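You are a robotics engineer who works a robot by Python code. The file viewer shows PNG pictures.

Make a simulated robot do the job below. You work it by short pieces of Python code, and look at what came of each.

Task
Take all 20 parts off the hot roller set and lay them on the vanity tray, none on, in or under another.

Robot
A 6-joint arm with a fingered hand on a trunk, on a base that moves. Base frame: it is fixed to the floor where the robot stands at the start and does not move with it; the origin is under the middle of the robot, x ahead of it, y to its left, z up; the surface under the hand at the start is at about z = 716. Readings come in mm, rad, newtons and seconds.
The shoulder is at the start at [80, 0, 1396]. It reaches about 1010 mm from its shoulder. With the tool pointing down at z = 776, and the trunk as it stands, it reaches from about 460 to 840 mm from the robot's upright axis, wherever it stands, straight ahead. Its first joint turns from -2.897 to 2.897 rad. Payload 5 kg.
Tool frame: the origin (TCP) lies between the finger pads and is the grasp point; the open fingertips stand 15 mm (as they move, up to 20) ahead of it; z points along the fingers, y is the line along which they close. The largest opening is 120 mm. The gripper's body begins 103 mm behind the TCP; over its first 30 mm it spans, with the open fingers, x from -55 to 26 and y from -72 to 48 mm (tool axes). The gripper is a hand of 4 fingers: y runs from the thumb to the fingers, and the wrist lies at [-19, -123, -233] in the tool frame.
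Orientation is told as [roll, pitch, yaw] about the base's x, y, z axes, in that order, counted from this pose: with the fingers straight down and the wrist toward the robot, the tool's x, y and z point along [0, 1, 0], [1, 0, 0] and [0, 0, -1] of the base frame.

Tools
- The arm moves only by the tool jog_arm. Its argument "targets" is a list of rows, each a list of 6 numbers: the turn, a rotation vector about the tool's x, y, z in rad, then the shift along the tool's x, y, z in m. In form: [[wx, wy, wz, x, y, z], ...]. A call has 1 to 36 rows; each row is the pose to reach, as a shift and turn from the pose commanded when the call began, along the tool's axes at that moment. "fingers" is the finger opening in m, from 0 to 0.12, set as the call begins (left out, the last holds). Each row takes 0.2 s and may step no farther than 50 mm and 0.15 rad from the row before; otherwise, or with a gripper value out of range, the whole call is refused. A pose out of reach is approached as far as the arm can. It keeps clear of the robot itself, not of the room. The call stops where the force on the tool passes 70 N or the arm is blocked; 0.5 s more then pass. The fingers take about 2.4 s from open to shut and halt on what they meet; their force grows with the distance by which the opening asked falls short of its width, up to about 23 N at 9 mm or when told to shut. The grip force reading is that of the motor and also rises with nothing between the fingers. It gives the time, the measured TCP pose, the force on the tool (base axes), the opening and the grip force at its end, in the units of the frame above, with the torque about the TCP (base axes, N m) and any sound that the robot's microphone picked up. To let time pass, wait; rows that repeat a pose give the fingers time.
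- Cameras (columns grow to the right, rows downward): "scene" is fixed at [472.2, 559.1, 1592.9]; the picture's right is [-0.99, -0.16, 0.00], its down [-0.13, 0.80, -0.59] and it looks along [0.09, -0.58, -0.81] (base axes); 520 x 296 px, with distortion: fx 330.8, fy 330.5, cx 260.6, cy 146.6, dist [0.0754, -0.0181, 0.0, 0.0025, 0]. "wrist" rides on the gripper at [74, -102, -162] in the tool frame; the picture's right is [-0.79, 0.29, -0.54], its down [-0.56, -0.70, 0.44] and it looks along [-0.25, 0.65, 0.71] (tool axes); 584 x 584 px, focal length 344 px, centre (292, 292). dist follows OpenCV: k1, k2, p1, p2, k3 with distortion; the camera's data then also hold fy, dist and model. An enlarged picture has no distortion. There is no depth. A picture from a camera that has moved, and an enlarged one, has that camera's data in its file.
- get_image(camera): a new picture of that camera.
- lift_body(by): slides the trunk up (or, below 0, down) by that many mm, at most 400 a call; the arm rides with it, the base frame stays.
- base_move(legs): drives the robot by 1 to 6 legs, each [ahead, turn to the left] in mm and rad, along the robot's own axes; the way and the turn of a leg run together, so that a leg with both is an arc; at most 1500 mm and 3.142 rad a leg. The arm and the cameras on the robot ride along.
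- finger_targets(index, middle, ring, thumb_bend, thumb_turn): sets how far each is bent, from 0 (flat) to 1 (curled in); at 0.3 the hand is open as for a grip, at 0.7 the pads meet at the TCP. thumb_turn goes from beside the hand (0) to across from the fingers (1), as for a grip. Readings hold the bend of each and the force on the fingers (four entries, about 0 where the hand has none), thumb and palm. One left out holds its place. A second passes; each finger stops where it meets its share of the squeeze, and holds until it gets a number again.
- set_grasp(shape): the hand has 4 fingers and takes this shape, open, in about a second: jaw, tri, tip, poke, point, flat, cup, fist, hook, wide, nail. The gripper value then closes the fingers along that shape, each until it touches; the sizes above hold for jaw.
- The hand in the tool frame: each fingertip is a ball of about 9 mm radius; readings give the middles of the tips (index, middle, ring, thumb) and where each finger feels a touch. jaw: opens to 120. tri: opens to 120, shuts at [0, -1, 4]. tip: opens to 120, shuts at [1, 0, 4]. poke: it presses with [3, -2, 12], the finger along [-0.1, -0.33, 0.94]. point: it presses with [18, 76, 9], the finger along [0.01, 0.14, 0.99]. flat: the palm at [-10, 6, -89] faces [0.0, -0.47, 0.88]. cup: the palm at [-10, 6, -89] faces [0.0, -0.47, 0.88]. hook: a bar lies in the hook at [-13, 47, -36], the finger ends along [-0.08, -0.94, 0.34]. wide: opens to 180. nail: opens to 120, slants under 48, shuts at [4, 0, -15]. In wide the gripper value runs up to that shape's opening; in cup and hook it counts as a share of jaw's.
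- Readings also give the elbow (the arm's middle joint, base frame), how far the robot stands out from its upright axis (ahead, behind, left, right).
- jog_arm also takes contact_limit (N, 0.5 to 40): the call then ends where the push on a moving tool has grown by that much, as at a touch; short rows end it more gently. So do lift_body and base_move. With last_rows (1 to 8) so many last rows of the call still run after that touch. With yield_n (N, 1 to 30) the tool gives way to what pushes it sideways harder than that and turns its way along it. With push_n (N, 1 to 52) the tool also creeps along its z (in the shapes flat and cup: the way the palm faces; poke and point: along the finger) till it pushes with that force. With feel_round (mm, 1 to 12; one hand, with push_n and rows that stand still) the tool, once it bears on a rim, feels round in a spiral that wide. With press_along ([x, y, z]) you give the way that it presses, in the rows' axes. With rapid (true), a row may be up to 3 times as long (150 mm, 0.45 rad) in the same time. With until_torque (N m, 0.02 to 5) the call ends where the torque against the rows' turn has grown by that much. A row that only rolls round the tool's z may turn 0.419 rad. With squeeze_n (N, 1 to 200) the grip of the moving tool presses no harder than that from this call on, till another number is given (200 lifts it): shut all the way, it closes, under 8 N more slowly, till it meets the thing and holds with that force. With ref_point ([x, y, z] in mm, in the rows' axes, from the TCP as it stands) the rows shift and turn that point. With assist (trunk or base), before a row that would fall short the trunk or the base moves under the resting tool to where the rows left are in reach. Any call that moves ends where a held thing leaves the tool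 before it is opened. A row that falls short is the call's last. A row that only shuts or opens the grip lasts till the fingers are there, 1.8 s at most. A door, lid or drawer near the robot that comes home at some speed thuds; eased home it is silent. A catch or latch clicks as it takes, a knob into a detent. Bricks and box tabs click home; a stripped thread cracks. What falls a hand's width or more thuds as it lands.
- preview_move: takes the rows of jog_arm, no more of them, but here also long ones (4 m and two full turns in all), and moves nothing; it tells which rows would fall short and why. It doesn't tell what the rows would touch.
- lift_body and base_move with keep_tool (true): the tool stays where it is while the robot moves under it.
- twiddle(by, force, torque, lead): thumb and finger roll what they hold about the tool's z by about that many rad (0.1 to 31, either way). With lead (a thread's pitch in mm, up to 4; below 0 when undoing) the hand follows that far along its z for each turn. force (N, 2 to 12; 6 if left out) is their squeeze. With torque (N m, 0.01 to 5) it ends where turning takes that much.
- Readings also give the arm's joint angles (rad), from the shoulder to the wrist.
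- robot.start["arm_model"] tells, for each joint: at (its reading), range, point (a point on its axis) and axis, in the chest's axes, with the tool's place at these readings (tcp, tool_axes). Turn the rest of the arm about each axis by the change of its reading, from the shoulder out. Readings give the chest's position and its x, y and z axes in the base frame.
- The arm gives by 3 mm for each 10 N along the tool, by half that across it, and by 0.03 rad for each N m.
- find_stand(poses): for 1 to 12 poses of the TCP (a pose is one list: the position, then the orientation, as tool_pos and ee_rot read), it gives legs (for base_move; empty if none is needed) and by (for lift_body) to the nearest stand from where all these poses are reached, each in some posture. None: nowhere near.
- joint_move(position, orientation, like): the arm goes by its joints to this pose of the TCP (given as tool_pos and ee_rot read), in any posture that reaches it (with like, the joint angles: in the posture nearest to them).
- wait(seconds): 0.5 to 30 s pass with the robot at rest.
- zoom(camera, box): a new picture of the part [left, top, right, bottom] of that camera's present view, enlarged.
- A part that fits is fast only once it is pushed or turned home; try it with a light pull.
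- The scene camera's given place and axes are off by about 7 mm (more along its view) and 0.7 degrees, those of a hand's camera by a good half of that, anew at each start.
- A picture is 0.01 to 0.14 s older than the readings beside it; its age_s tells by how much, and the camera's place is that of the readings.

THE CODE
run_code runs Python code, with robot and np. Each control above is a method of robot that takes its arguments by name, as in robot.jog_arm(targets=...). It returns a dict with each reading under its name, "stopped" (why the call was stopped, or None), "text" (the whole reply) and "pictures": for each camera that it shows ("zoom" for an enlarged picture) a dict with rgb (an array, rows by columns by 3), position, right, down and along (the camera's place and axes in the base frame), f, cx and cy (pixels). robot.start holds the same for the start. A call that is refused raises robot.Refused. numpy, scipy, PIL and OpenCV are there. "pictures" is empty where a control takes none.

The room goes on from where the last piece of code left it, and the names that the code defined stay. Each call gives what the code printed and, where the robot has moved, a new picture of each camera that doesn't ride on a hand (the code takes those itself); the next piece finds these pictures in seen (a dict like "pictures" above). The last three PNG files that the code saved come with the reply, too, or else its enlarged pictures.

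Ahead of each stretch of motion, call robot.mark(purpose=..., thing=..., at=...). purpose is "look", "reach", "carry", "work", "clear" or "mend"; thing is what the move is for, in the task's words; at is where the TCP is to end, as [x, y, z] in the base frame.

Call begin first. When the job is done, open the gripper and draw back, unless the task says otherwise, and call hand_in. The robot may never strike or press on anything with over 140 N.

Request:
begin()

```text
The code runs in /workdir/runs/start0.
time_s: 0.0
tool_pos: [446.5, 392.4, 1040.9]
ee_rot: [0.001, 0.001, -0.001]
contact_force: [0.0, 0.0, -0.6]
moment: [-0.03, 0.02, -0.01]
gripper_width: 119.4
gripper_force: 0.1
shape: jaw
bend: [0.3, 0.3, 0.3, 0.3, 0.97]
finger forces: [0.0, 0.0, 0.0, 0.0, 0.0, 0.1]
fingertips: [[7.9, 68.0, 3.4], [-13.8, 68.9, 4.7], [-36.3, 69.8, 0.0], [-1.0, -68.5, 2.4]]
joint angles: [-0.991, 0.408, 0.0, 2.039, -0.583, -1.986, 0.625]
elbow: [189.3, 163.7, 1040.2]
trunk travel left (down, up): [-675.0, 165.0]
robot x, y, heading: [-6.7, 4.5, 0.004]
stands out: [538.0, 296.0, 483.0, 338.0]
chest position: [-0.4, -0.0, 1394.8]
chest axes: [[1.0, 0.0, -0.0001], [0.0, 1.0, -0.0001], [0.0001, 0.0001, 1.0]]
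at 0 s; pictures: scene
```

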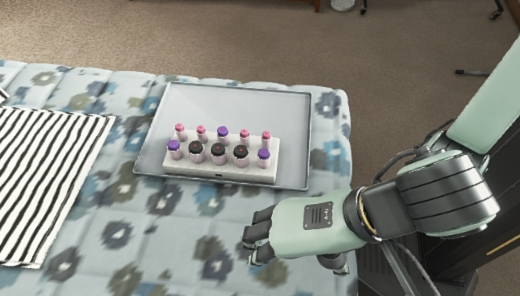

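```python
import json
print({k:v for k,v in robot.start.items() if k not in('pictures','text')})
from PIL import Image
def save(p,name,scale=1):
    im=Image.fromarray(p['rgb'])
    if scale!=1: im=im.resize((int(im.width*scale),int(im.height*scale)),Image.LANCZOS)
    im.save(name)
z=robot.zoom(camera='scene',box=[120,70,330,200])
pz=z['pictures']['zoom']; print({k:v for k,v in pz.items() if k!='rgb'}, pz['rgb'].shape)
save(pz,'a.png')
w=robot.get_image(camera='wrist')
pw=w['pictures']['wrist']; print({k:v for k,v in pw.items() if k!='rgb'})
save(pw,'b.png')
save(robot.start['pictures']['scene'],'c.png',2.5)
```

```text
{'stopped': None, 'time_s': 0.0, 'tool_pos': [446.5, 392.4, 1040.9], 'ee_rot': [0.001, 0.001, -0.001], 'contact_force': [0.0, 0.0, -0.6], 'moment': [-0.03, 0.02, -0.01], 'gripper_width': 119.4, 'gripper_force': 0.1, 'shape': 'jaw', 'bend': [0.3, 0.3, 0.3, 0.3, 0.97], 'finger forces': [0.0, 0.0, 0.0, 0.0, 0.0, 0.1], 'fingertips': [[7.9, 68.0, 3.4], [-13.8, 68.9, 4.7], [-36.3, 69.8, 0.0], [-1.0, -68.5, 2.4]], 'joint angles': [-0.991, 0.408, 0.0, 2.039, -0.583, -1.986, 0.625], 'elbow': [189.3, 163.7, 1040.2], 'trunk travel left (down, up)': [-675.0, 165.0], 'robot x, y, heading': [-6.7, 4.5, 0.004], 'stands out': [538.0, 296.0, 483.0, 338.0], 'chest position': [-0.4, -0.0, 1394.8], 'chest axes': [[1.0, 0.0, -0.0001], [0.0, 1.0, -0.0001], [0.0001, 0.0001, 1.0]], 'arm_model': {'at': [-0.99135, 0.40911, 0.0, 2.03854, -0.58207, -1.98566, 0.62483], 'range': [[-2.86234, 2.86234], [-1.15192, 2.16421], [0.0, 0.0], [0.03491, 2.56563], [-2.86234, 2.86234], [-2.00713, 2.00713], [-3.00197, 3.00197]], 'point': [[79.9, -0.2, 105.1], [79.9, -0.2, 0.1], [106.5, 40.5, -112.0], [188.1, 165.1, -358.0], [242.4, 248.2, -299.2], [323.4, 371.9, -121.5], [365.5, 371.9, -177.4]],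 'axis': [[0.0001, 0.0001, -1.0], [0.8367, -0.5476, 0.0], [0.0, 0.0, 0.0], [0.8367, -0.5476, 0.0], [0.3502, 0.5351, 0.7688], [0.4675, -0.8111, 0.3516], [0.6016, 0.0005, -0.7988]], 'slides': [False, False, False, False, False, False, False], 'tcp': [446.3, 391.4, -354.5], 'tool_axes': [[-0.0003, 1.0, 0.0004], [1.0, 0.0003, -0.0002], [-0.0002, 0.0004, -1.0]]}}
{'position': array([ 472.2,  559.1, 1592.9]), 'right': array([-0.9877, -0.1566,  0.    ]), 'down': array([-0.1264,  0.7973, -0.5902]), 'along': array([ 0.0924, -0.5829, -0.8073]), 'f': 753.1, 'cx': 339.8, 'cy': 173.7, 'age_s': 0.032} (295, 520, 3)
{'position': array([ 343.6,  465.1, 1201.7]), 'right': array([ 0.2893, -0.7891,  0.542 ]), 'down': array([-0.7   , -0.5606, -0.4425]), 'along': array([ 0.653 , -0.2513, -0.7145]), 'f': 344.1, 'cx': 292.0, 'cy': 292.0, 'age_s': 0.045}
at 0 s; pictures: a.png, b.png, c.png
```

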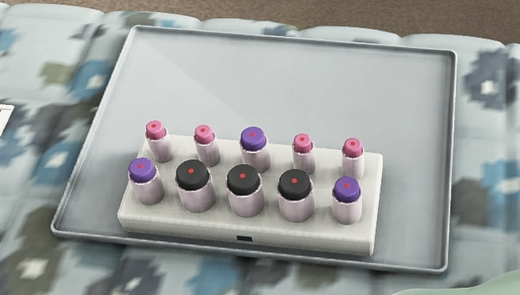

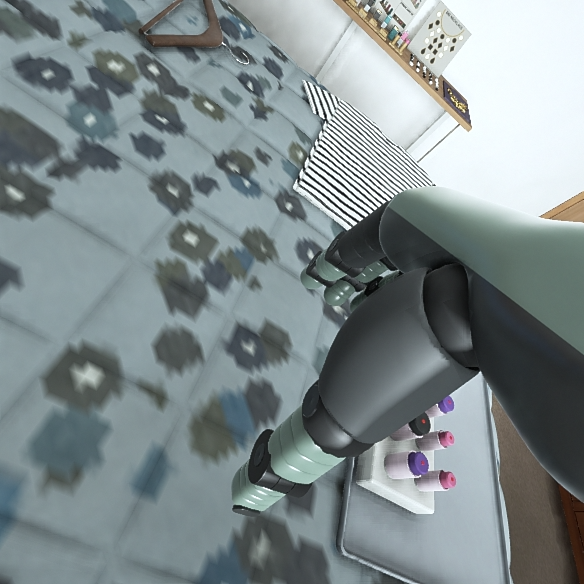

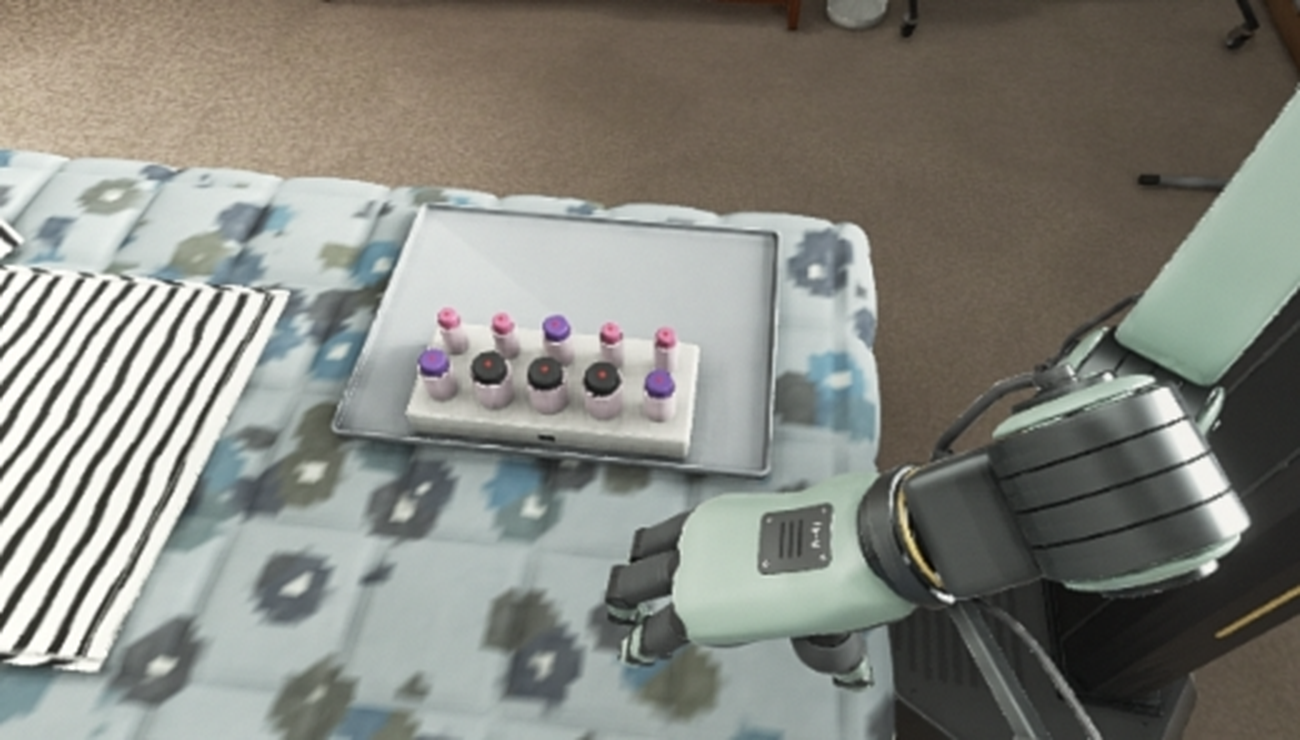

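```python
for i,b in enumerate([[160,115,225,175],[220,115,285,175]]):
    z=robot.zoom(camera='scene',box=b)
    pz=z['pictures']['zoom']; print({k:v for k,v in pz.items() if k!='rgb'}, pz['rgb'].shape)
    save(pz,f'a{i}.png',2.5)
z=robot.zoom(camera='wrist',box=[350,390,480,520])
pz=z['pictures']['zoom']; print({k:v for k,v in pz.items() if k!='rgb'}, pz['rgb'].shape)
save(pz,f'b.png',1.6)
```

```text
{'position': array([ 472.2,  559.1, 1592.9]), 'right': array([-0.9877, -0.1566,  0.    ]), 'down': array([-0.1264,  0.7973, -0.5902]), 'along': array([ 0.0924, -0.5829, -0.8073]), 'f': 1629.5, 'cx': 594.2, 'cy': 155.5, 'age_s': 0.032} (295, 520, 3)
{'position': array([ 472.2,  559.1, 1592.9]), 'right': array([-0.9877, -0.1566,  0.    ]), 'down': array([-0.1264,  0.7973, -0.5902]), 'along': array([ 0.0924, -0.5829, -0.8073]), 'f': 1627.2, 'cx': 299.9, 'cy': 155.3, 'age_s': 0.032} (295, 520, 3)
{'position': array([ 343.6,  465.1, 1201.7]), 'right': array([ 0.2893, -0.7891,  0.542 ]), 'down': array([-0.7   , -0.5606, -0.4425]), 'along': array([ 0.653 , -0.2513, -0.7145]), 'f': 1546.0, 'cx': -260.6, 'cy': -440.2, 'age_s': 0.045} (584, 584, 3)
at 0 s; pictures: a0.png, a1.png, b.png
```

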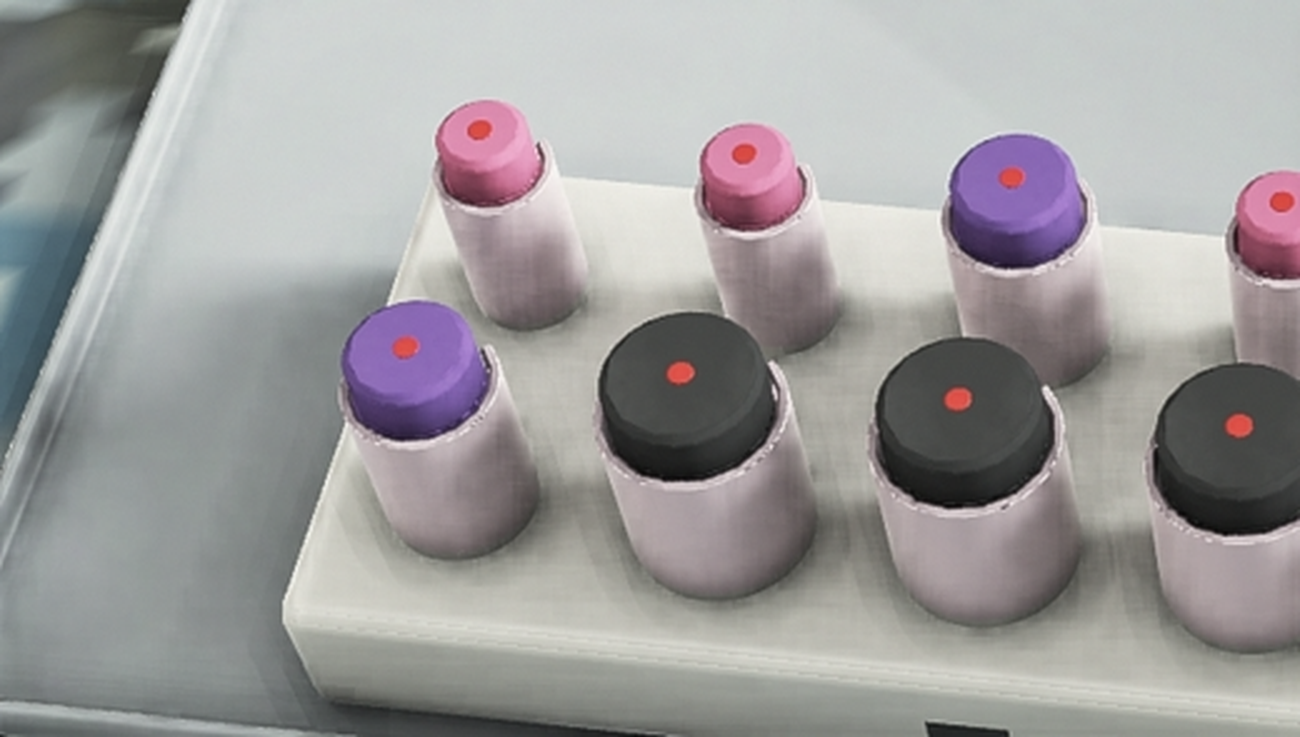

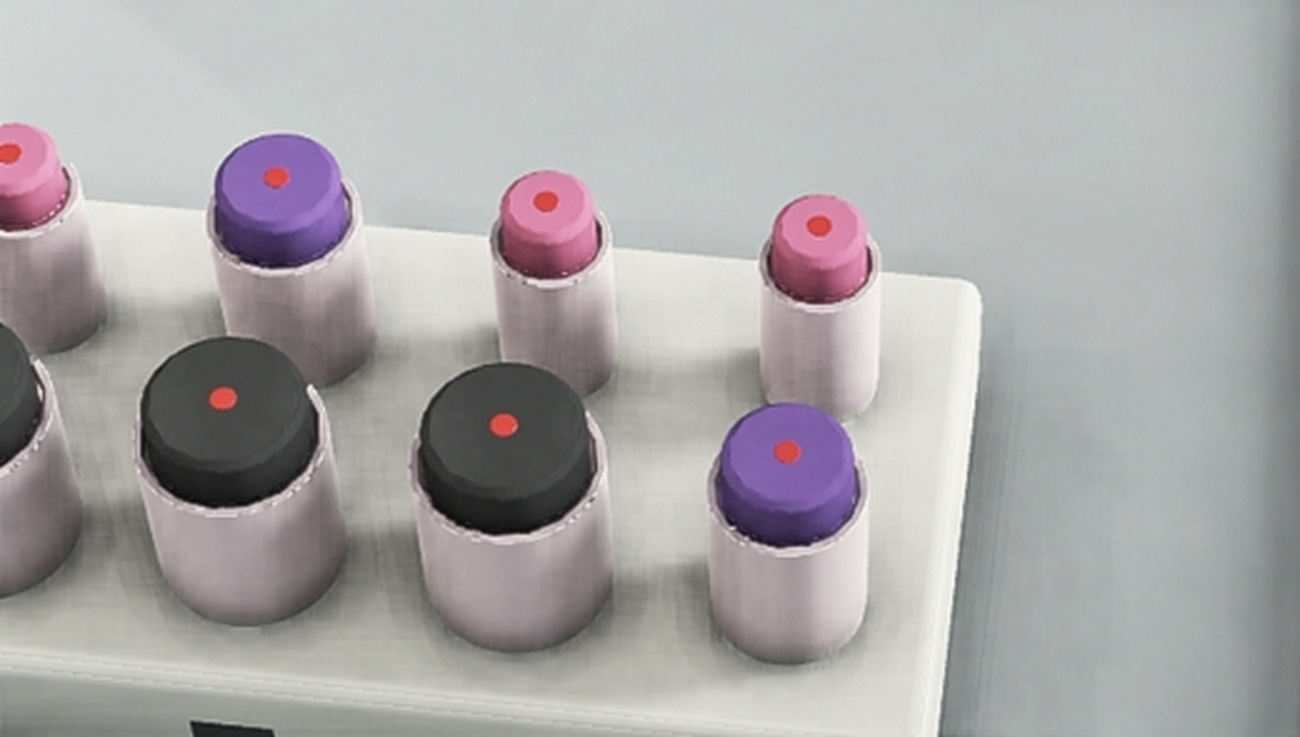

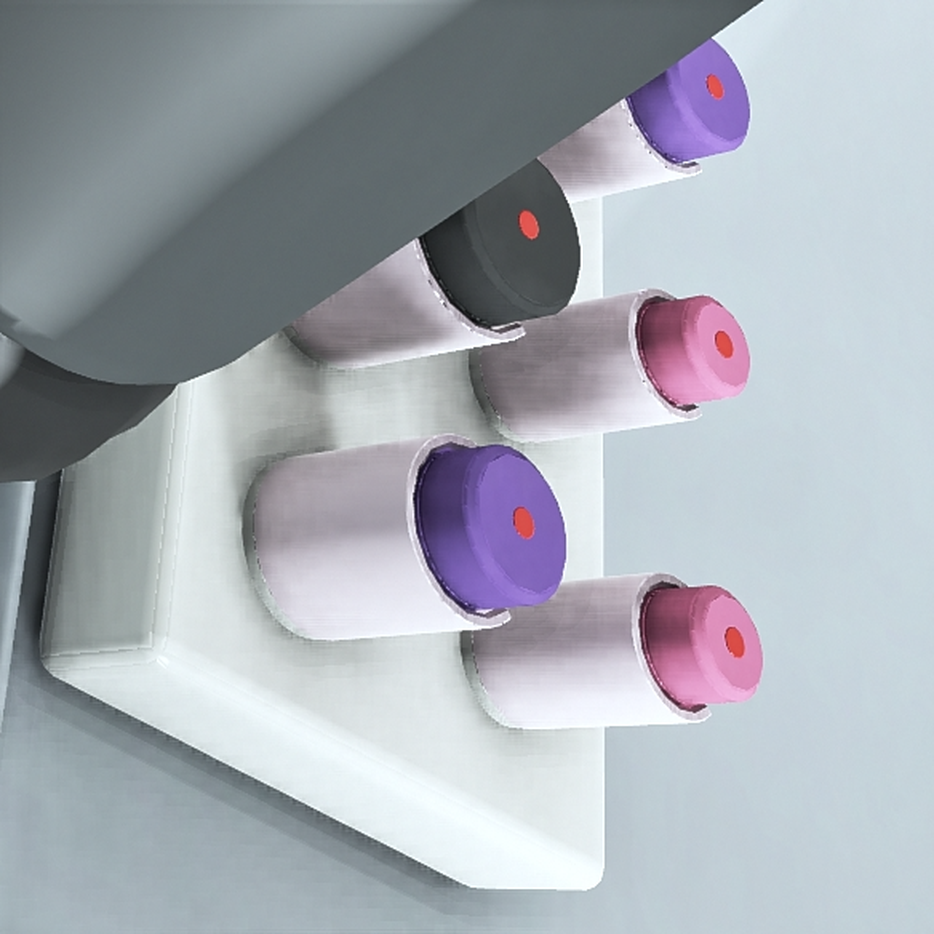

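```python
import cv2
from scipy import ndimage as ndi
def ray(p,u,v):
    d=p['along']+p['right']*(u-p['cx'])/p['f']+p['down']*(v-p['cy'])/p['f']
    return np.array(p['position'],float), d/np.linalg.norm(d)
def onz(p,u,v,z):
    o,d=ray(p,u,v); return o+d*(z-o[2])/d[2]
def proj(p,X):
    X=np.asarray(X,float)-p['position']
    return np.stack([p['cx']+p['f']*(X@p['right'])/(X@p['along']),p['cy']+p['f']*(X@p['down'])/(X@p['along'])],-1)
def tri(rays):
    A=np.zeros((3,3));b=np.zeros(3)
    for o,d in rays:
        M=np.eye(3)-np.outer(d,d);A+=M;b+=M@o
    X=np.linalg.solve(A,b)
    return X,[np.linalg.norm(np.cross(X-o,d)) for o,d in rays]
def reddots(p,minpx=8):
    im=p['rgb'].astype(int);r,g,b=im[...,0],im[...,1],im[...,2]
    m=(r>150)&(r-g>90)&(r-b>100)&(abs(g-b)<28)
    l,n=ndi.label(m);out=[]
    for i in range(1,n+1):
        ys,xs=np.nonzero(l==i)
        if len(ys)>=minpx: out.append((xs.mean(),ys.mean(),len(ys)))
    return out
def zoom(cam,box): return robot.zoom(camera=cam,box=box)['pictures']['zoom']
S1=zoom('scene',[160,115,225,175]);S2=zoom('scene',[220,115,285,175]);W1=zoom('wrist',[350,390,480,520])
for p in (S1,S2,W1): print(np.round(reddots(p),1))
```

```text
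[[191.5  51.4  52. ]
 [297.3  61.   51. ]
 [404.3  70.6  39. ]
 [512.5  80.1  54. ]
 [161.8 138.5  43. ]
 [271.7 148.9  60. ]
 [382.6 159.4  60. ]
 [495.1 169.8  61. ]]
[[  3.3  61.   51. ]
 [110.2  70.5  40. ]
 [218.2  80.   53. ]
 [327.4  90.   55. ]
 [ 88.6 159.   58. ]
 [200.9 169.7  59. ]
 [314.5 180.3  46. ]]
[[446.6  53.9  68. ]
 [330.  140.  118. ]
 [452.4 215.1  99. ]
 [327.2 326.6 126. ]
 [459.3 401.6 127. ]]
at 0 s; pictures: 007_zoom.png, 008_zoom.png, 009_zoom.png
```

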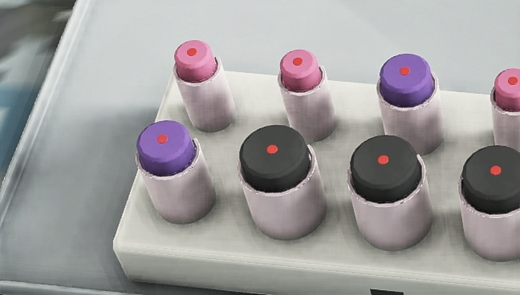

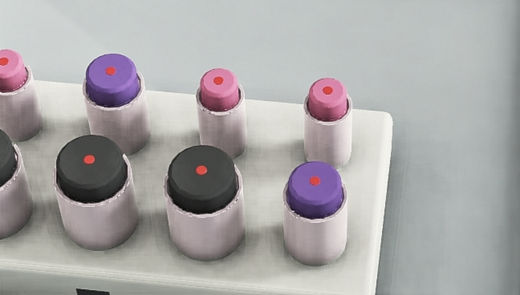

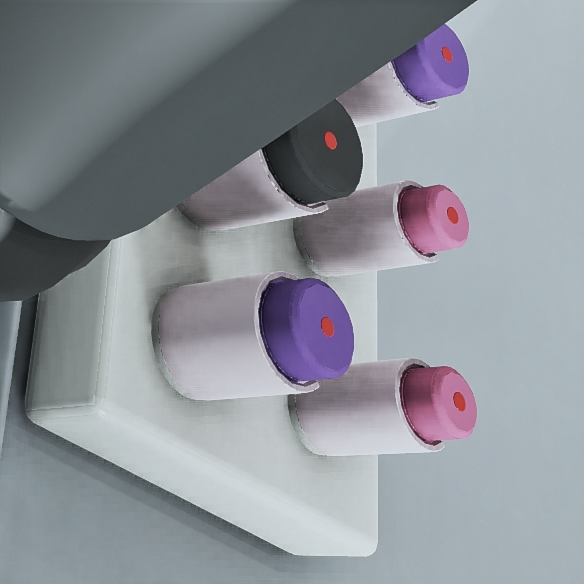

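```python
d1=reddots(S1);d2=reddots(S2);dw=reddots(W1)
pairs=[(d2[1],dw[0]),(d2[2],dw[2]),(d2[3],dw[4]),(d2[5],dw[1]),(d2[6],dw[3])]
for a,b in pairs:
    print(tri([ray(S2,*a[:2]),ray(W1,*b[:2])]))
for z in (810,820,830):
    print(z)
    for d in d1: print(np.round(onz(S1,d[0],d[1],z),1),end=' ')
    print()
    for d in d2: print(np.round(onz(S2,d[0],d[1],z),1),end=' ')
    print()
T=zoom('scene',[120,70,330,200]); save(T,'a.png',2.5)
W2=zoom('wrist',[320,380,530,584]); save(W2,'b.png',2)
```

```text
(array([686.38198689, -29.50379309, 828.93792388]), [np.float64(7.571906287499655), np.float64(7.571906287499691)])
(array([621.52154575, -32.923076  , 828.24389101]), [np.float64(7.979921583510789), np.float64(7.979921583510889)])
(array([556.37406144, -36.36744343, 827.44242698]), [np.float64(8.320154485386652), np.float64(8.32015448538667)])
(array([618.07564943,  34.8153337 , 829.83286748]), [np.float64(7.592204462939081), np.float64(7.592204462939088)])
(array([553.18940672,  31.71277635, 829.30215498]), [np.float64(8.030333693827279), np.float64(8.030333693827021)])
810
[822.7 -46.4 810. ] [755.5 -49.2 810. ] [688.1 -52.1 810. ] [620.5 -55.1 810. ] [819.9  21.9 810. ] [752.7  19.1 810. ] [685.5  16.3 810. ] [618.1  13.4 810. ] 
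[755.5 -49.1 810. ] [688.1 -52.1 810. ] [620.6 -55.1 810. ] [552.9 -57.9 810. ] [685.5  16.2 810. ] [618.   13.4 810. ] [550.4  10.5 810. ] 
820
[818.2 -38.6 820. ] [751.9 -41.4 820. ] [685.3 -44.3 820. ] [618.7 -47.3 820. ] [815.5  28.8 820. ] [749.1  26.  820. ] [682.8  23.3 820. ] [616.2  20.3 820. ] 
[751.9 -41.3 820. ] [685.3 -44.3 820. ] [618.7 -47.3 820. ] [551.9 -50.  820. ] [682.8  23.1 820. ] [616.2  20.4 820. ] [549.4  17.5 820. ] 
830
[813.8 -30.9 830. ] [748.2 -33.6 830. ] [682.6 -36.5 830. ] [616.8 -39.4 830. ] [811.1  35.7 830. ] [745.5  32.9 830. ] [680.1  30.2 830. ] [614.3  27.3 830. ] 
[748.3 -33.6 830. ] [682.6 -36.4 830. ] [616.8 -39.4 830. ] [550.8 -42.1 830. ] [680.1  30.  830. ] [614.3  27.3 830. ] [548.4  24.5 830. ]
at 0 s; pictures: a.png, b.png
```

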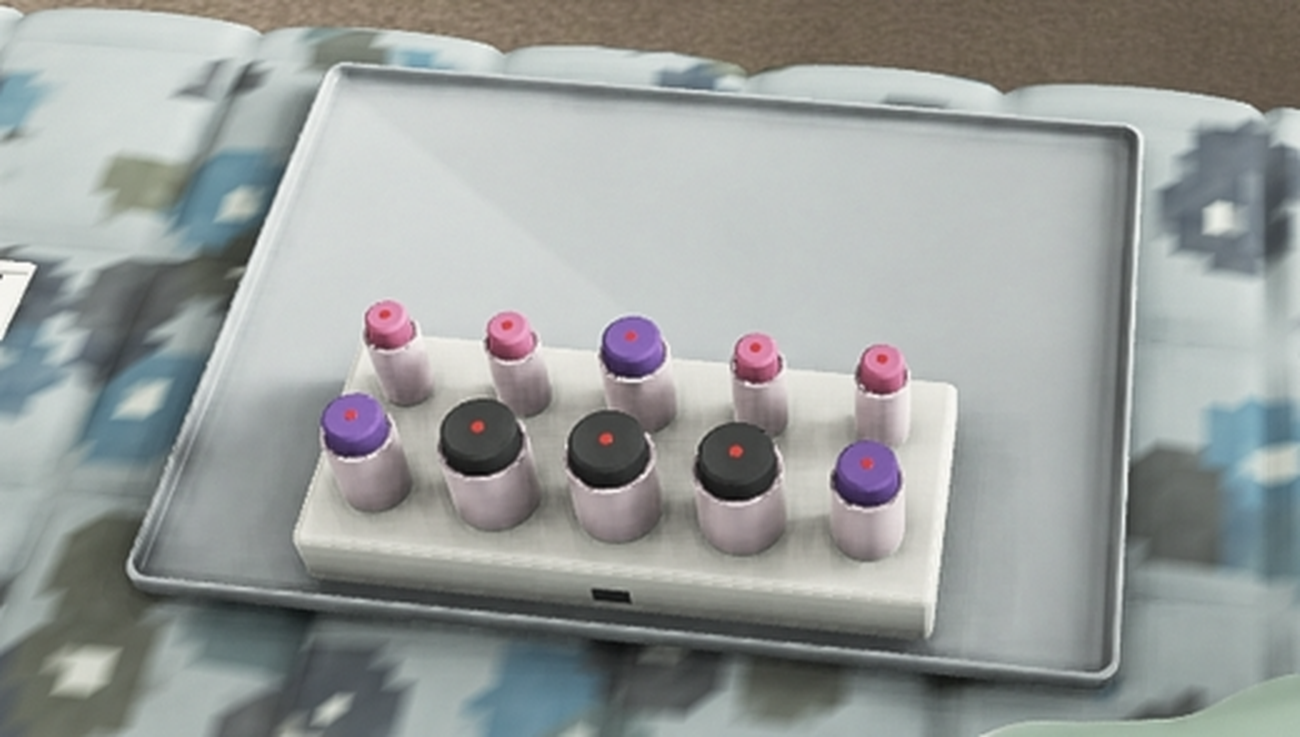

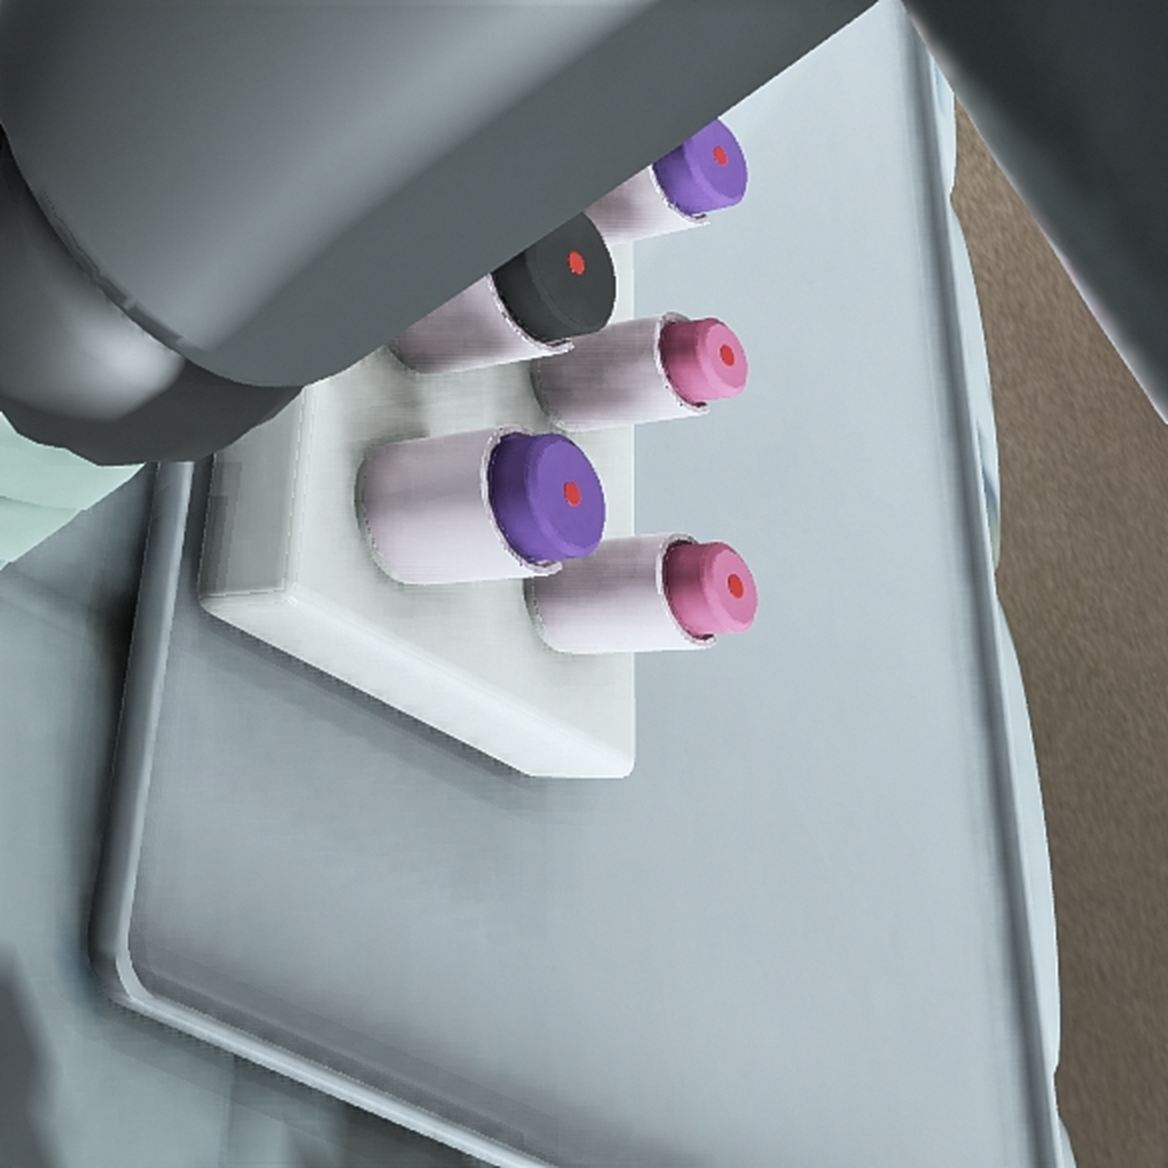

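```python
np.set_printoptions(precision=1,suppress=True,linewidth=160)
def P(p,u,v,s): return (u+0.5)/s-0.5,(v+0.5)/s-0.5
print('tray', [onz(T,*P(T,u,v,2.5),730) for u,v in [(338,65),(1140,127),(1115,680),(130,580)]])
# base near corner top/bottom, tray corner
for a,b in [((935,605),(292,600)),((930,637),(205,605)),((955,385),(632,774)),((1112,672),(125,985))]:
    print(tri([ray(T,*P(T,*a,2.5)),ray(W2,*P(W2,*b,2))]))
print('base top', [onz(T,*P(T,u,v,2.5),760) for u,v in [(297,535),(935,605),(955,385),(365,335)]])
# diameters
for nm,p,w,X in [('pink',S2,(868-771),[551,-42,830]),('purple',S2,(855-720),[548,24,830]),('black',S2,(588-422),[614,27,830]),('cpink',S2,881-760,[551,-42,810]),('cpurple',S2,868-708,[548,24,810]),('cblack',S2,607-409,[614,27,810])]:
    print(nm, w/2.5*((np.array(X)-p['position'])@p['along'])/p['f'])
# heights along axis for purple 548,24 : overlay
def ruler(p,xy,zs,r,name,s=2.5):
    im=cv2.resize(p['rgb'],None,fx=s,fy=s,interpolation=cv2.INTER_CUBIC)
    for z in zs:
        a=np.linspace(0,2*np.pi,60);X=np.stack([xy[0]+r*np.cos(a),xy[1]+r*np.sin(a),z+0*a],1)
        uv=(proj(p,X)+.5)*s-.5
        cv2.polylines(im,[np.int32(uv*16)],False,(0,255,0),1,cv2.LINE_AA,4)
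    Image.fromarray(im).save(name)
ruler(S2,(548.4,24.5),[830,812,762],18.5,'a.png')
```

```text
tray [array([ 954. , -310.9,  730. ]), array([ 424.9, -336.2,  730. ]), array([410.8,  69.9, 730. ]), array([938.2,  92. , 730. ])]
(array([511.5,  75.2, 776. ]), [np.float64(8.159287232614133), np.float64(8.159287232614105)])
(array([513. ,  72.4, 738.2]), [np.float64(8.318619587772272), np.float64(8.318619587772274)])
(array([521.4, -75.5, 762.1]), [np.float64(9.403839084340568), np.float64(9.403839084340522)])
(array([419.3,  77.6, 737. ]), [np.float64(9.14649229179051), np.float64(9.146492291790446)])
base top [array([845.5,  68. , 760. ]), array([507.6,  57.8, 760. ]), array([515.1, -85.6, 760. ]), array([851.8, -68.7, 760. ])]
pink 23.21398563421829
purple 31.02221946902655
black 38.32333536873157
cpink 29.43790439528024
cpurple 37.402119174041296
cblack 46.49683353982302
at 0 s; pictures: a.png
```

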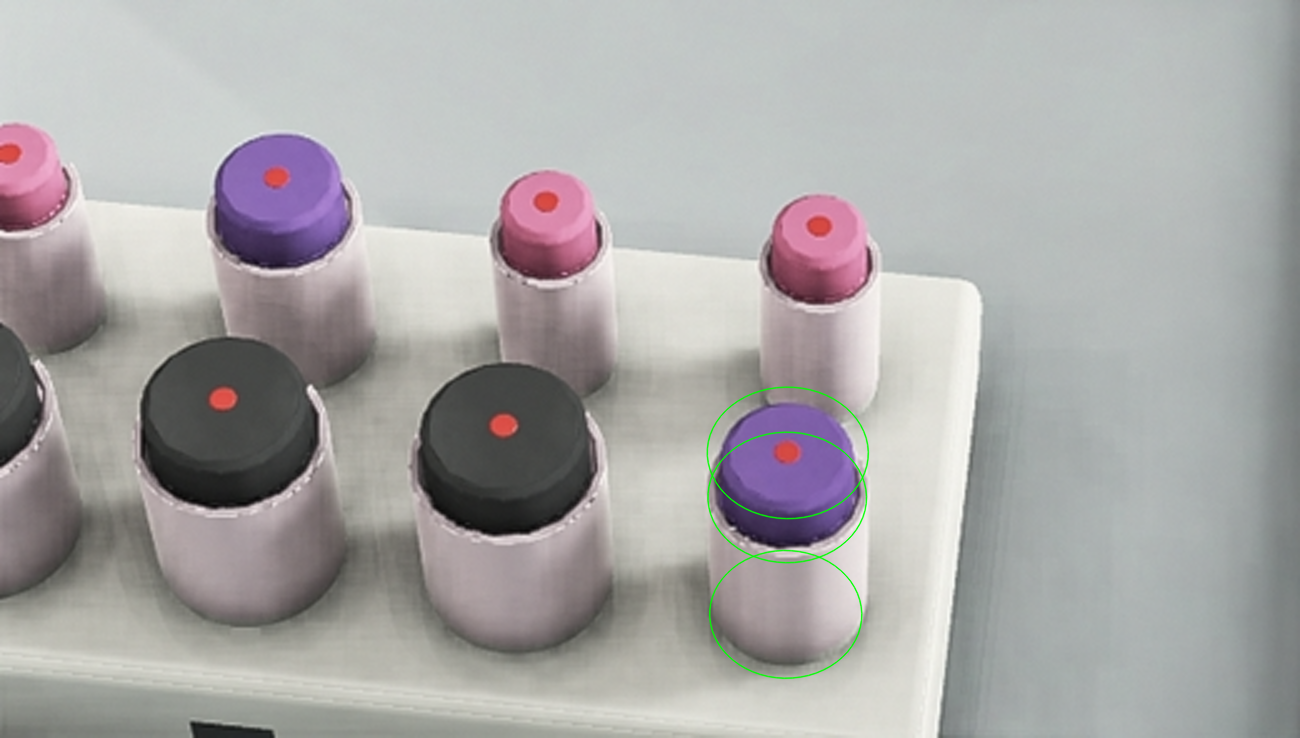

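```python
H0=zoom('scene',[225,185,365,290]); 
W0=robot.get_image(camera='wrist')['pictures']['wrist']
robot.mark(purpose='reach',thing='first clip',at=[552,-38,805])
r=robot.set_grasp(shape='tip'); print(r['text'])
H1=zoom('scene',[225,185,365,290]); 
W3=robot.get_image(camera='wrist')['pictures']['wrist']
from scipy.spatial.transform import Rotation as Rot
R0=np.array([[0,1,0],[1,0,0],[0,0,-1.]]).T
def Rtool(rpy): return Rot.from_euler('xyz',rpy).as_matrix()@R0
def tipsW(r): return np.array(r['tool_pos'])+np.array(r['fingertips'])@Rtool(r['ee_rot']).T
def drawtips(p,r,name,s=2.5):
    im=cv2.resize(p['rgb'],None,fx=s,fy=s,interpolation=cv2.INTER_CUBIC)
    for X in tipsW(r):
        uv=(proj(p,X)+.5)*s-.5; rad=9*p['f']/((X-p['position'])@p['along'])*s
        cv2.circle(im,tuple(np.int32(uv)),int(rad),(255,0,0),1,cv2.LINE_AA)
    Image.fromarray(im).save(name)
drawtips(H0,robot.start,'a.png');drawtips(H1,r,'b.png');drawtips(W3,r,'c.png',2)
rtip=r
```

```text
time_s: 0.9
tool_pos: [446.4, 392.4, 1041.0]
ee_rot: [0.001, 0.001, -0.001]
contact_force: [-0.7, 0.1, 0.1]
moment: [-0.02, 0.02, 0.02]
gripper_width: 115.9
gripper_force: 0.1
shape: tip
bend: [0.32, 0.9, 0.94, 0.3, 0.97]
finger forces: [0.0, 0.0, 0.0, 0.0, 0.0, 0.1]
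fingertips: [[-0.4, 64.1, 5.2], [-11.8, -3.5, -49.5], [-32.9, -8.0, -62.3], [0.0, -70.1, 2.5]]
joint angles: [-0.991, 0.408, 0.0, 2.039, -0.583, -1.986, 0.625]
elbow: [189.3, 163.7, 1040.2]
trunk travel left (down, up): [-675.0, 165.0]
robot x, y, heading: [-6.7, 4.5, 0.004]
stands out: [522.0, 296.0, 483.0, 338.0]
chest position: [-0.5, -0.0, 1394.8]
chest axes: [[1.0, 0.0, 0.0], [0.0, 1.0, -0.0001], [0.0, 0.0001, 1.0]]
at 1 s; pictures: scene, a.png, b.png, c.png
```

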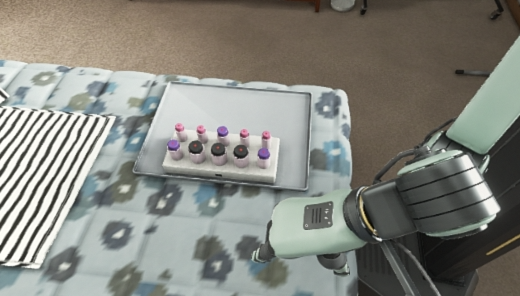

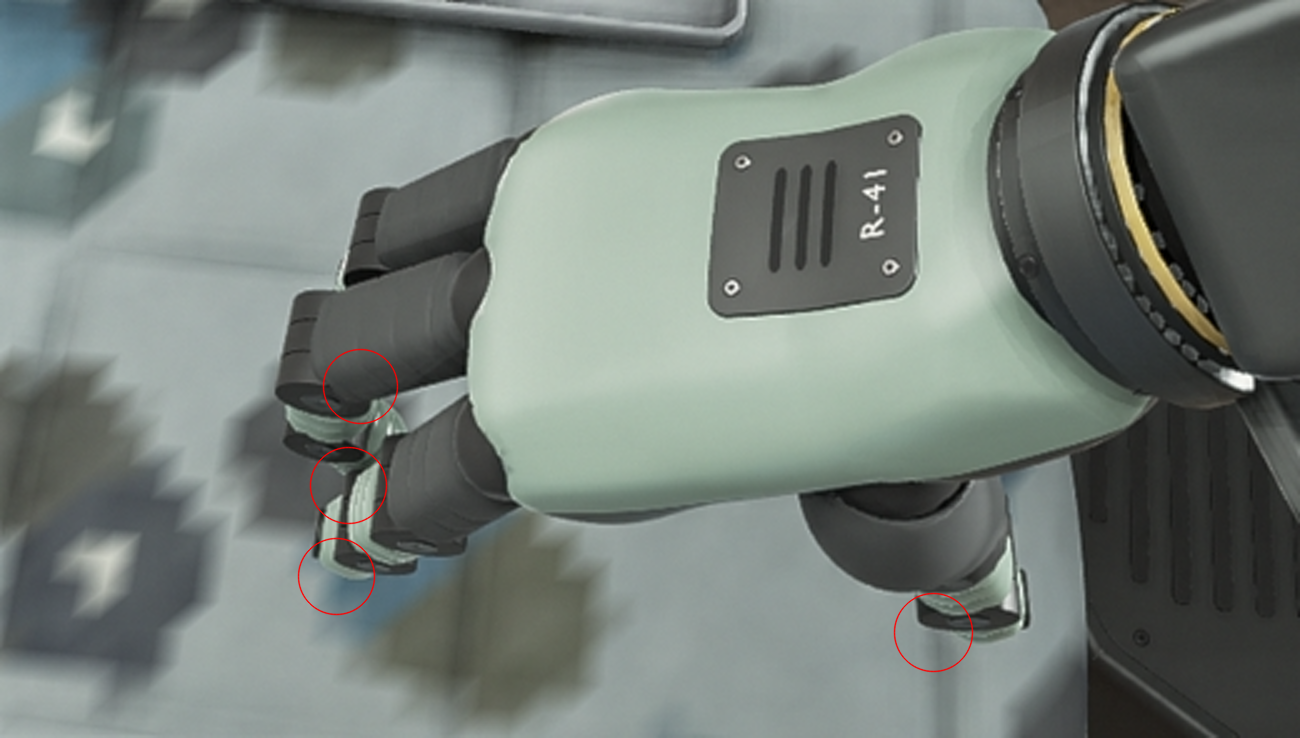

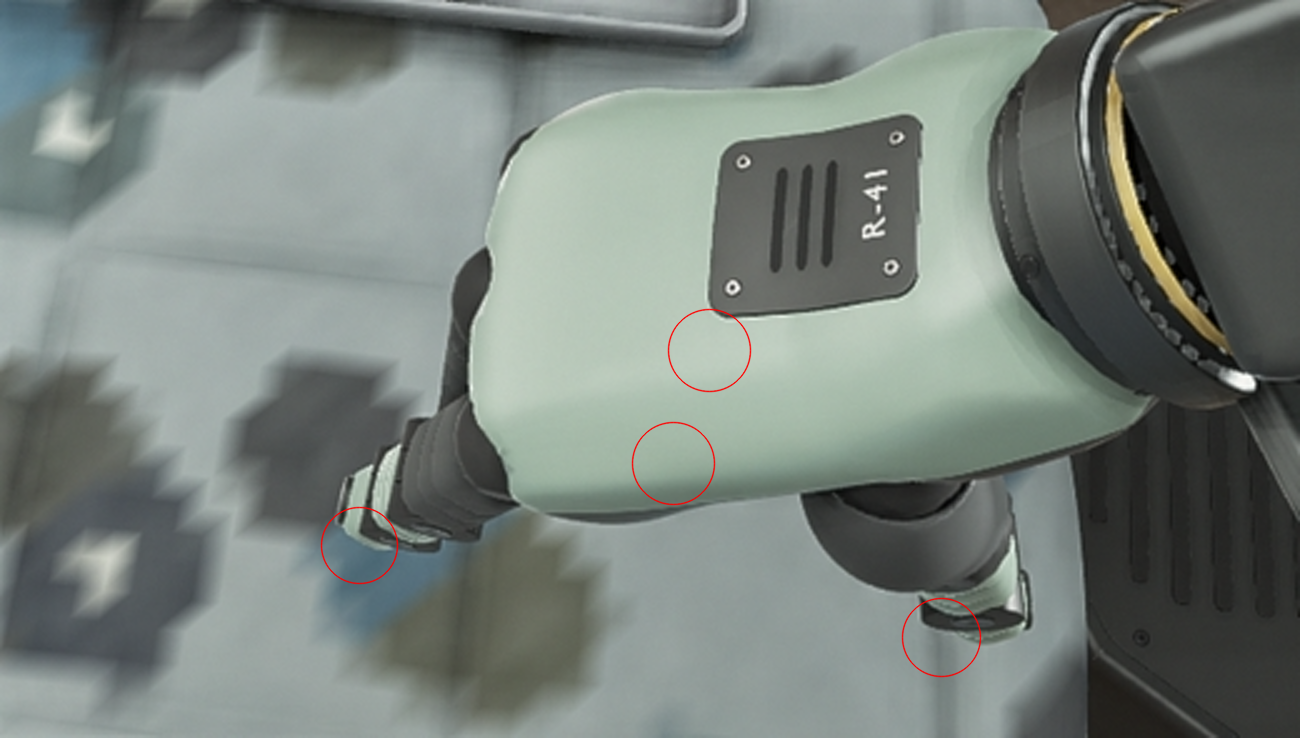

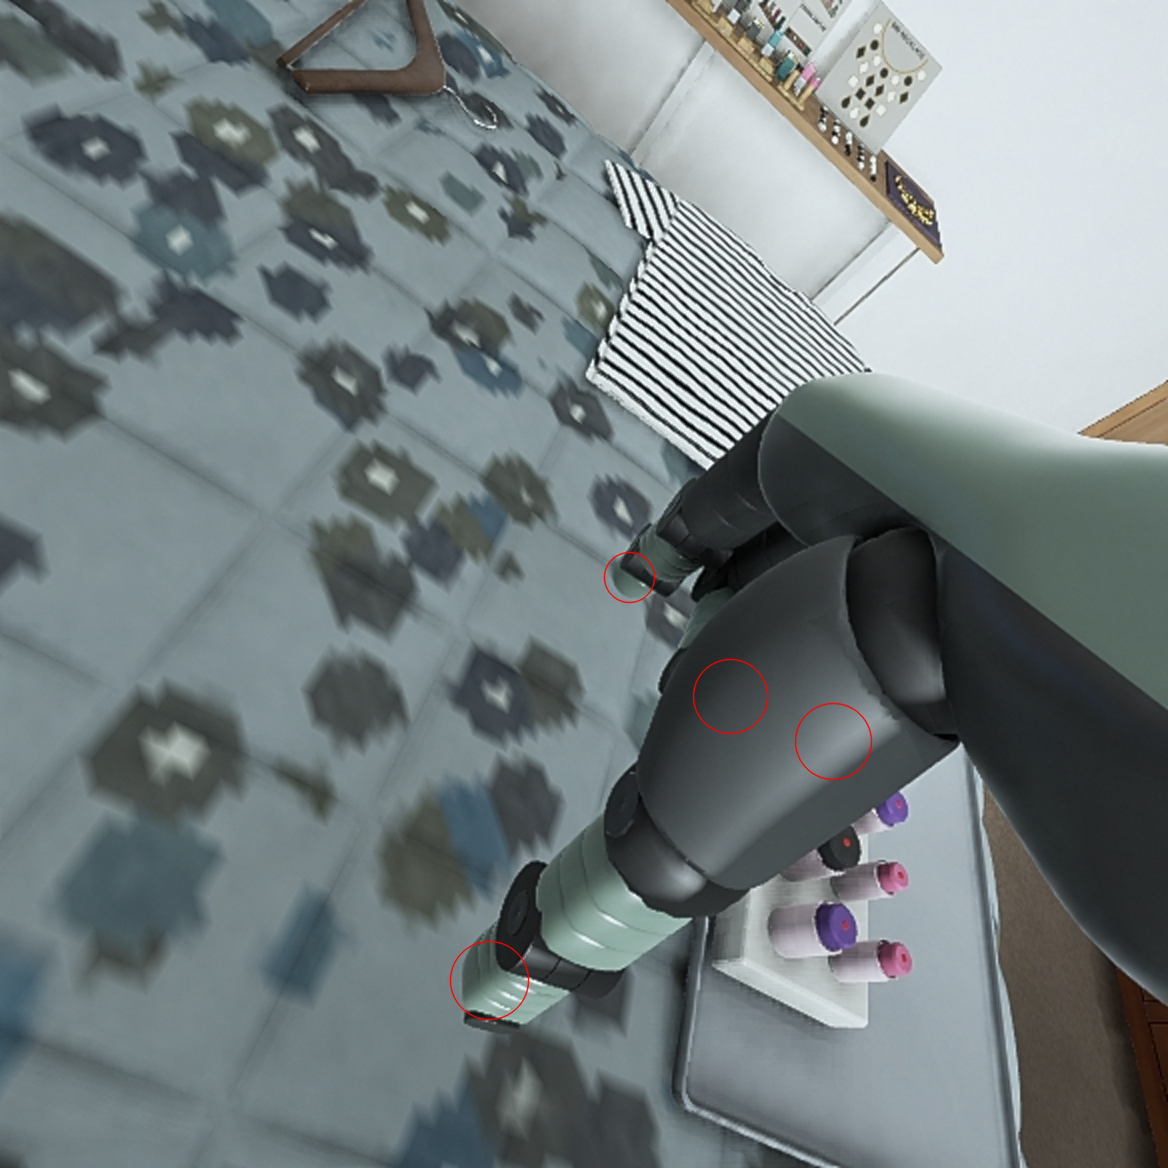

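```python
am=robot.start['arm_model']
q0=np.array(am['at']);AX=np.array(am['axis']);PT=np.array(am['point']);LIM=np.array(am['range'])
Rt0=np.array(am['tool_axes']).T
def fk(q,chest=np.array([-0.4,0,1394.8])):
    R=np.eye(3);t=np.zeros(3);pts=[]
    for i in range(7):
        pts.append(R@PT[i]+t+chest)
        if np.linalg.norm(AX[i])<.5: continue
        Ri=Rot.from_rotvec(AX[i]/np.linalg.norm(AX[i])*(q[i]-q0[i])).as_matrix()
        t=R@(PT[i]-Ri@PT[i])+t;R=R@Ri
    return R@np.array(am['tcp'])+t+chest,R@Rt0,pts
from scipy.optimize import least_squares
def ik(p,R,qi=q0,chest=np.array([-0.4,0,1394.8])):
    idx=[0,1,3,4,5,6]
    def f(x):
        q=qi.copy();q[idx]=x;pp,RR,_=fk(q,chest)
        return np.r_[(pp-p)/300,Rot.from_matrix(RR@R.T).as_rotvec()]
    s=least_squares(f,qi[idx]);q=qi.copy();q[idx]=s.x
    return q,np.linalg.norm(s.fun)
np.set_printoptions(precision=2,suppress=True,linewidth=160)
for dz in (0,-100,-200):
  print('dz',dz)
  for p in [(550,-38,805),(550,-38,900),(814,35,805),(814,35,900),(470,-290,765),(470,-290,880),(700,-290,765),(850,-290,765),(900,-290,765),(460,0,765)]:
    q,e=ik(np.array(p,float),Rtool([0,0,0]),chest=np.array([-.4,0,1394.8+dz]))
    print(p,q,round(e,4),'' if np.all((q>=LIM[:,0]-1e-6)&(q<=LIM[:,1]+1e-6)) else 'LIM')
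```

```text
dz 0
(550, -38, 805) [ 0.16 -0.06  0.    1.9   0.11 -1.2  -0.17] 0.0 
(550, -38, 900) [ 0.16  0.01  0.    2.11  0.1  -1.48 -0.14] 0.0 
(814, 35, 805) [-0.03  0.64  0.    0.89 -0.02 -0.88  0.03] 0.0 
(814, 35, 900) [-0.03  0.63  0.    1.18 -0.02 -1.17  0.03] 0.0 
(470, -290, 765) [ 0.86  0.07  0.    1.63  0.49 -1.28 -0.9 ] 0.0 
(470, -290, 880) [ 0.86  0.12  0.    1.91  0.47 -1.58 -0.74] 0.0 
(700, -290, 765) [ 0.56  0.57  0.    0.89  0.41 -0.94 -0.71] 0.0 
(850, -290, 765) [ 0.43  0.95  0.    0.21  0.46 -0.52 -0.74] 0.2037 
(900, -290, 765) [ 0.4   0.97  0.    0.21  0.42 -0.48 -0.69] 0.3234 
(460, 0, 765) [ 0.07 -0.3   0.    2.    0.05 -1.05 -0.09] 0.0 
dz -100
(550, -38, 805) [ 0.16  0.01  0.    2.12  0.1  -1.5  -0.14] 0.0 
(550, -38, 900) [ 0.16  0.16  0.    2.28  0.1  -1.8  -0.11] 0.0 
(814, 35, 805) [-0.03  0.64  0.    1.19 -0.02 -1.18  0.03] 0.0 
(814, 35, 900) [-0.03  0.7   0.    1.35 -0.02 -1.41  0.02] 0.0 
(470, -290, 765) [ 0.86  0.11  0.    1.88  0.47 -1.54 -0.76] 0.0 
(470, -290, 880) [ 0.86  0.24  0.    2.08  0.49 -1.83 -0.61] 0.0 
(700, -290, 765) [ 0.56  0.55  0.    1.23  0.34 -1.22 -0.58] 0.0 
(850, -290, 765) [ 0.44  1.08  0.    0.21  0.4  -0.69 -0.67] 0.0725 
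(900, -290, 765) [ 0.41  1.08  0.    0.21  0.37 -0.63 -0.62] 0.1935 
(460, 0, 765) [ 0.07 -0.26  0.    2.26  0.05 -1.36 -0.07] 0.0 
dz -200
(550, -38, 805) [ 0.16  0.17  0.    2.29  0.1  -1.81 -0.11] 0.0 
(550, -38, 900) [ 0.16  0.39  0.    2.37  0.11 -2.12 -0.07] 0.0 LIM
(814, 35, 805) [-0.03  0.71  0.    1.36 -0.02 -1.42  0.02] 0.0 
(814, 35, 900) [-0.03  0.82  0.    1.44 -0.02 -1.62  0.02] 0.0 
(470, -290, 765) [ 0.86  0.22  0.    2.06  0.49 -1.79 -0.63] 0.0 
(470, -290, 880) [ 0.86  0.42  0.    2.18  0.55 -2.08 -0.46] 0.0 LIM
(700, -290, 765) [ 0.56  0.61  0.    1.42  0.33 -1.47 -0.5 ] 0.0 
(850, -290, 765) [ 0.45  1.08  0.    0.48  0.31 -0.99 -0.54] 0.0 
(900, -290, 765) [ 0.41  1.21  0.    0.21  0.33 -0.79 -0.56] 0.1018 
(460, 0, 765) [ 0.07 -0.12  0.    2.47  0.05 -1.71 -0.05] 0.0
at 1 s; pictures: none, as the robot has not moved
```

```python
from scipy.spatial.transform import Slerp
ST={'r':rtip}
def cur():
    r=ST['r']; return np.array(r['tool_pos'],float),Rtool(r['ee_rot'])
def brief(r):
    print('pos',r['tool_pos'],'rot',r['ee_rot'],'F',r['contact_force'],'w',r['gripper_width'],'gf',r['gripper_force'],'ff',r['finger forces'],'tips',r['fingertips'][0],r['fingertips'][3],'stop',r['stopped'],{k:v for k,v in r.items() if 'touch' in k or 'sound' in k or 'mean' in k or 'hear' in k})
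def rows_of(poses):
    p0,Rc=cur()
    return [list(map(float,np.r_[Rot.from_matrix(Rc.T@R).as_rotvec(),Rc.T@(np.asarray(p)-p0)/1000])) for p,R in poses]
def jog(poses,quiet=False,**kw):
    r=robot.jog_arm(targets=rows_of(poses),**kw);ST['r']=r
    if not quiet: brief(r)
    return r
def line(p1,R1=None,step=45,ease=True,start=None):
    p0,Rc=cur() if start is None else start
    if R1 is None:R1=Rc
    p1=np.asarray(p1,float);d=np.linalg.norm(p1-p0);a=Rot.from_matrix(Rc.T@R1).magnitude()
    k=1.35 if ease else 1
    n=max(1,int(np.ceil(k*max(d/step,a/0.13))))
    s=np.arange(1,n+1)/n
    if ease: s=0.35*s+0.65*(3*s*s-2*s**3)
    sl=Slerp([0,1],Rot.from_matrix([Rc,R1]))
    return [(p0+(p1-p0)*t,sl(min(t,1)).as_matrix()) for t in s]
CAL=[]
def wshot():
    g=robot.get_image(camera='wrist');p=g['pictures']['wrist'];p['r']=ST['r'];CAL.append(p);return p
robot.mark(purpose='reach',thing='first clip',at=[500,150,925])
r=robot.lift_body(by=-100);ST['r']=r;brief(r)
Wa=zoom('wrist',[330,330,584,584]);Wa['r']=r
r=jog(line([505,150,925],Rtool([0,0,0])),fingers=0.042)
Wb=wshot();save(Wb,'a.png',2)
Hb=zoom('scene',[190,100,340,230]);drawtips(Hb,r,'b.png')
print(r['text'])
```

```text
pos [446.9, 391.0, 941.4] rot [0.001, 0.001, -0.001] F [-0.2, 0.1, 0.0] w 115.9 gf 0.1 ff [0.1, 0.0, 0.1, 0.0, 0.0, 0.0] tips [-0.4, 64.1, 5.2] [0.0, -70.1, 2.5] stop None {}
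pos [506.0, 147.9, 925.6] rot [0.003, 0.001, 0.001] F [-0.3, 0.1, 0.3] w 39.3 gf 0.2 ff [0.0, 0.1, 0.0, 0.0, 0.0, 0.0] tips [0.8, 22.5, 4.4] [0.8, -28.8, 2.6] stop None {}
time_s: 4.7
tool_pos: [506.0, 147.9, 925.6]
ee_rot: [0.003, 0.001, 0.001]
contact_force: [-0.3, 0.1, 0.3]
moment: [-0.01, -0.01, 0.0]
gripper_width: 39.3
gripper_force: 0.2
shape: tip
bend: [0.6, 0.94, 0.96, 0.56, 1.0]
finger forces: [0.0, 0.1, 0.0, 0.0, 0.0, 0.0]
fingertips: [[0.8, 22.5, 4.4], [-11.2, -3.4, -57.1], [-33.0, -8.0, -66.4], [0.8, -28.8, 2.6]]
joint angles: [-0.401, 0.161, 0.0, 2.372, -0.25, -1.915, 0.241]
elbow: [174.7, 37.2, 900.8]
joints allow a turn about the tool's z of: [0.349, -1.047]
trunk travel left (down, up): [-575.0, 265.0]
robot x, y, heading: [-6.7, 4.5, 0.004]
stands out: [562.0, 296.0, 338.0, 338.0]
chest position: [0.7, -0.8, 1298.8]
chest axes: [[1.0, 0.0, -0.0001], [0.0, 1.0, 0.0], [0.0001, 0.0, 1.0]]
at 5 s; pictures: scene, a.png, b.png
```

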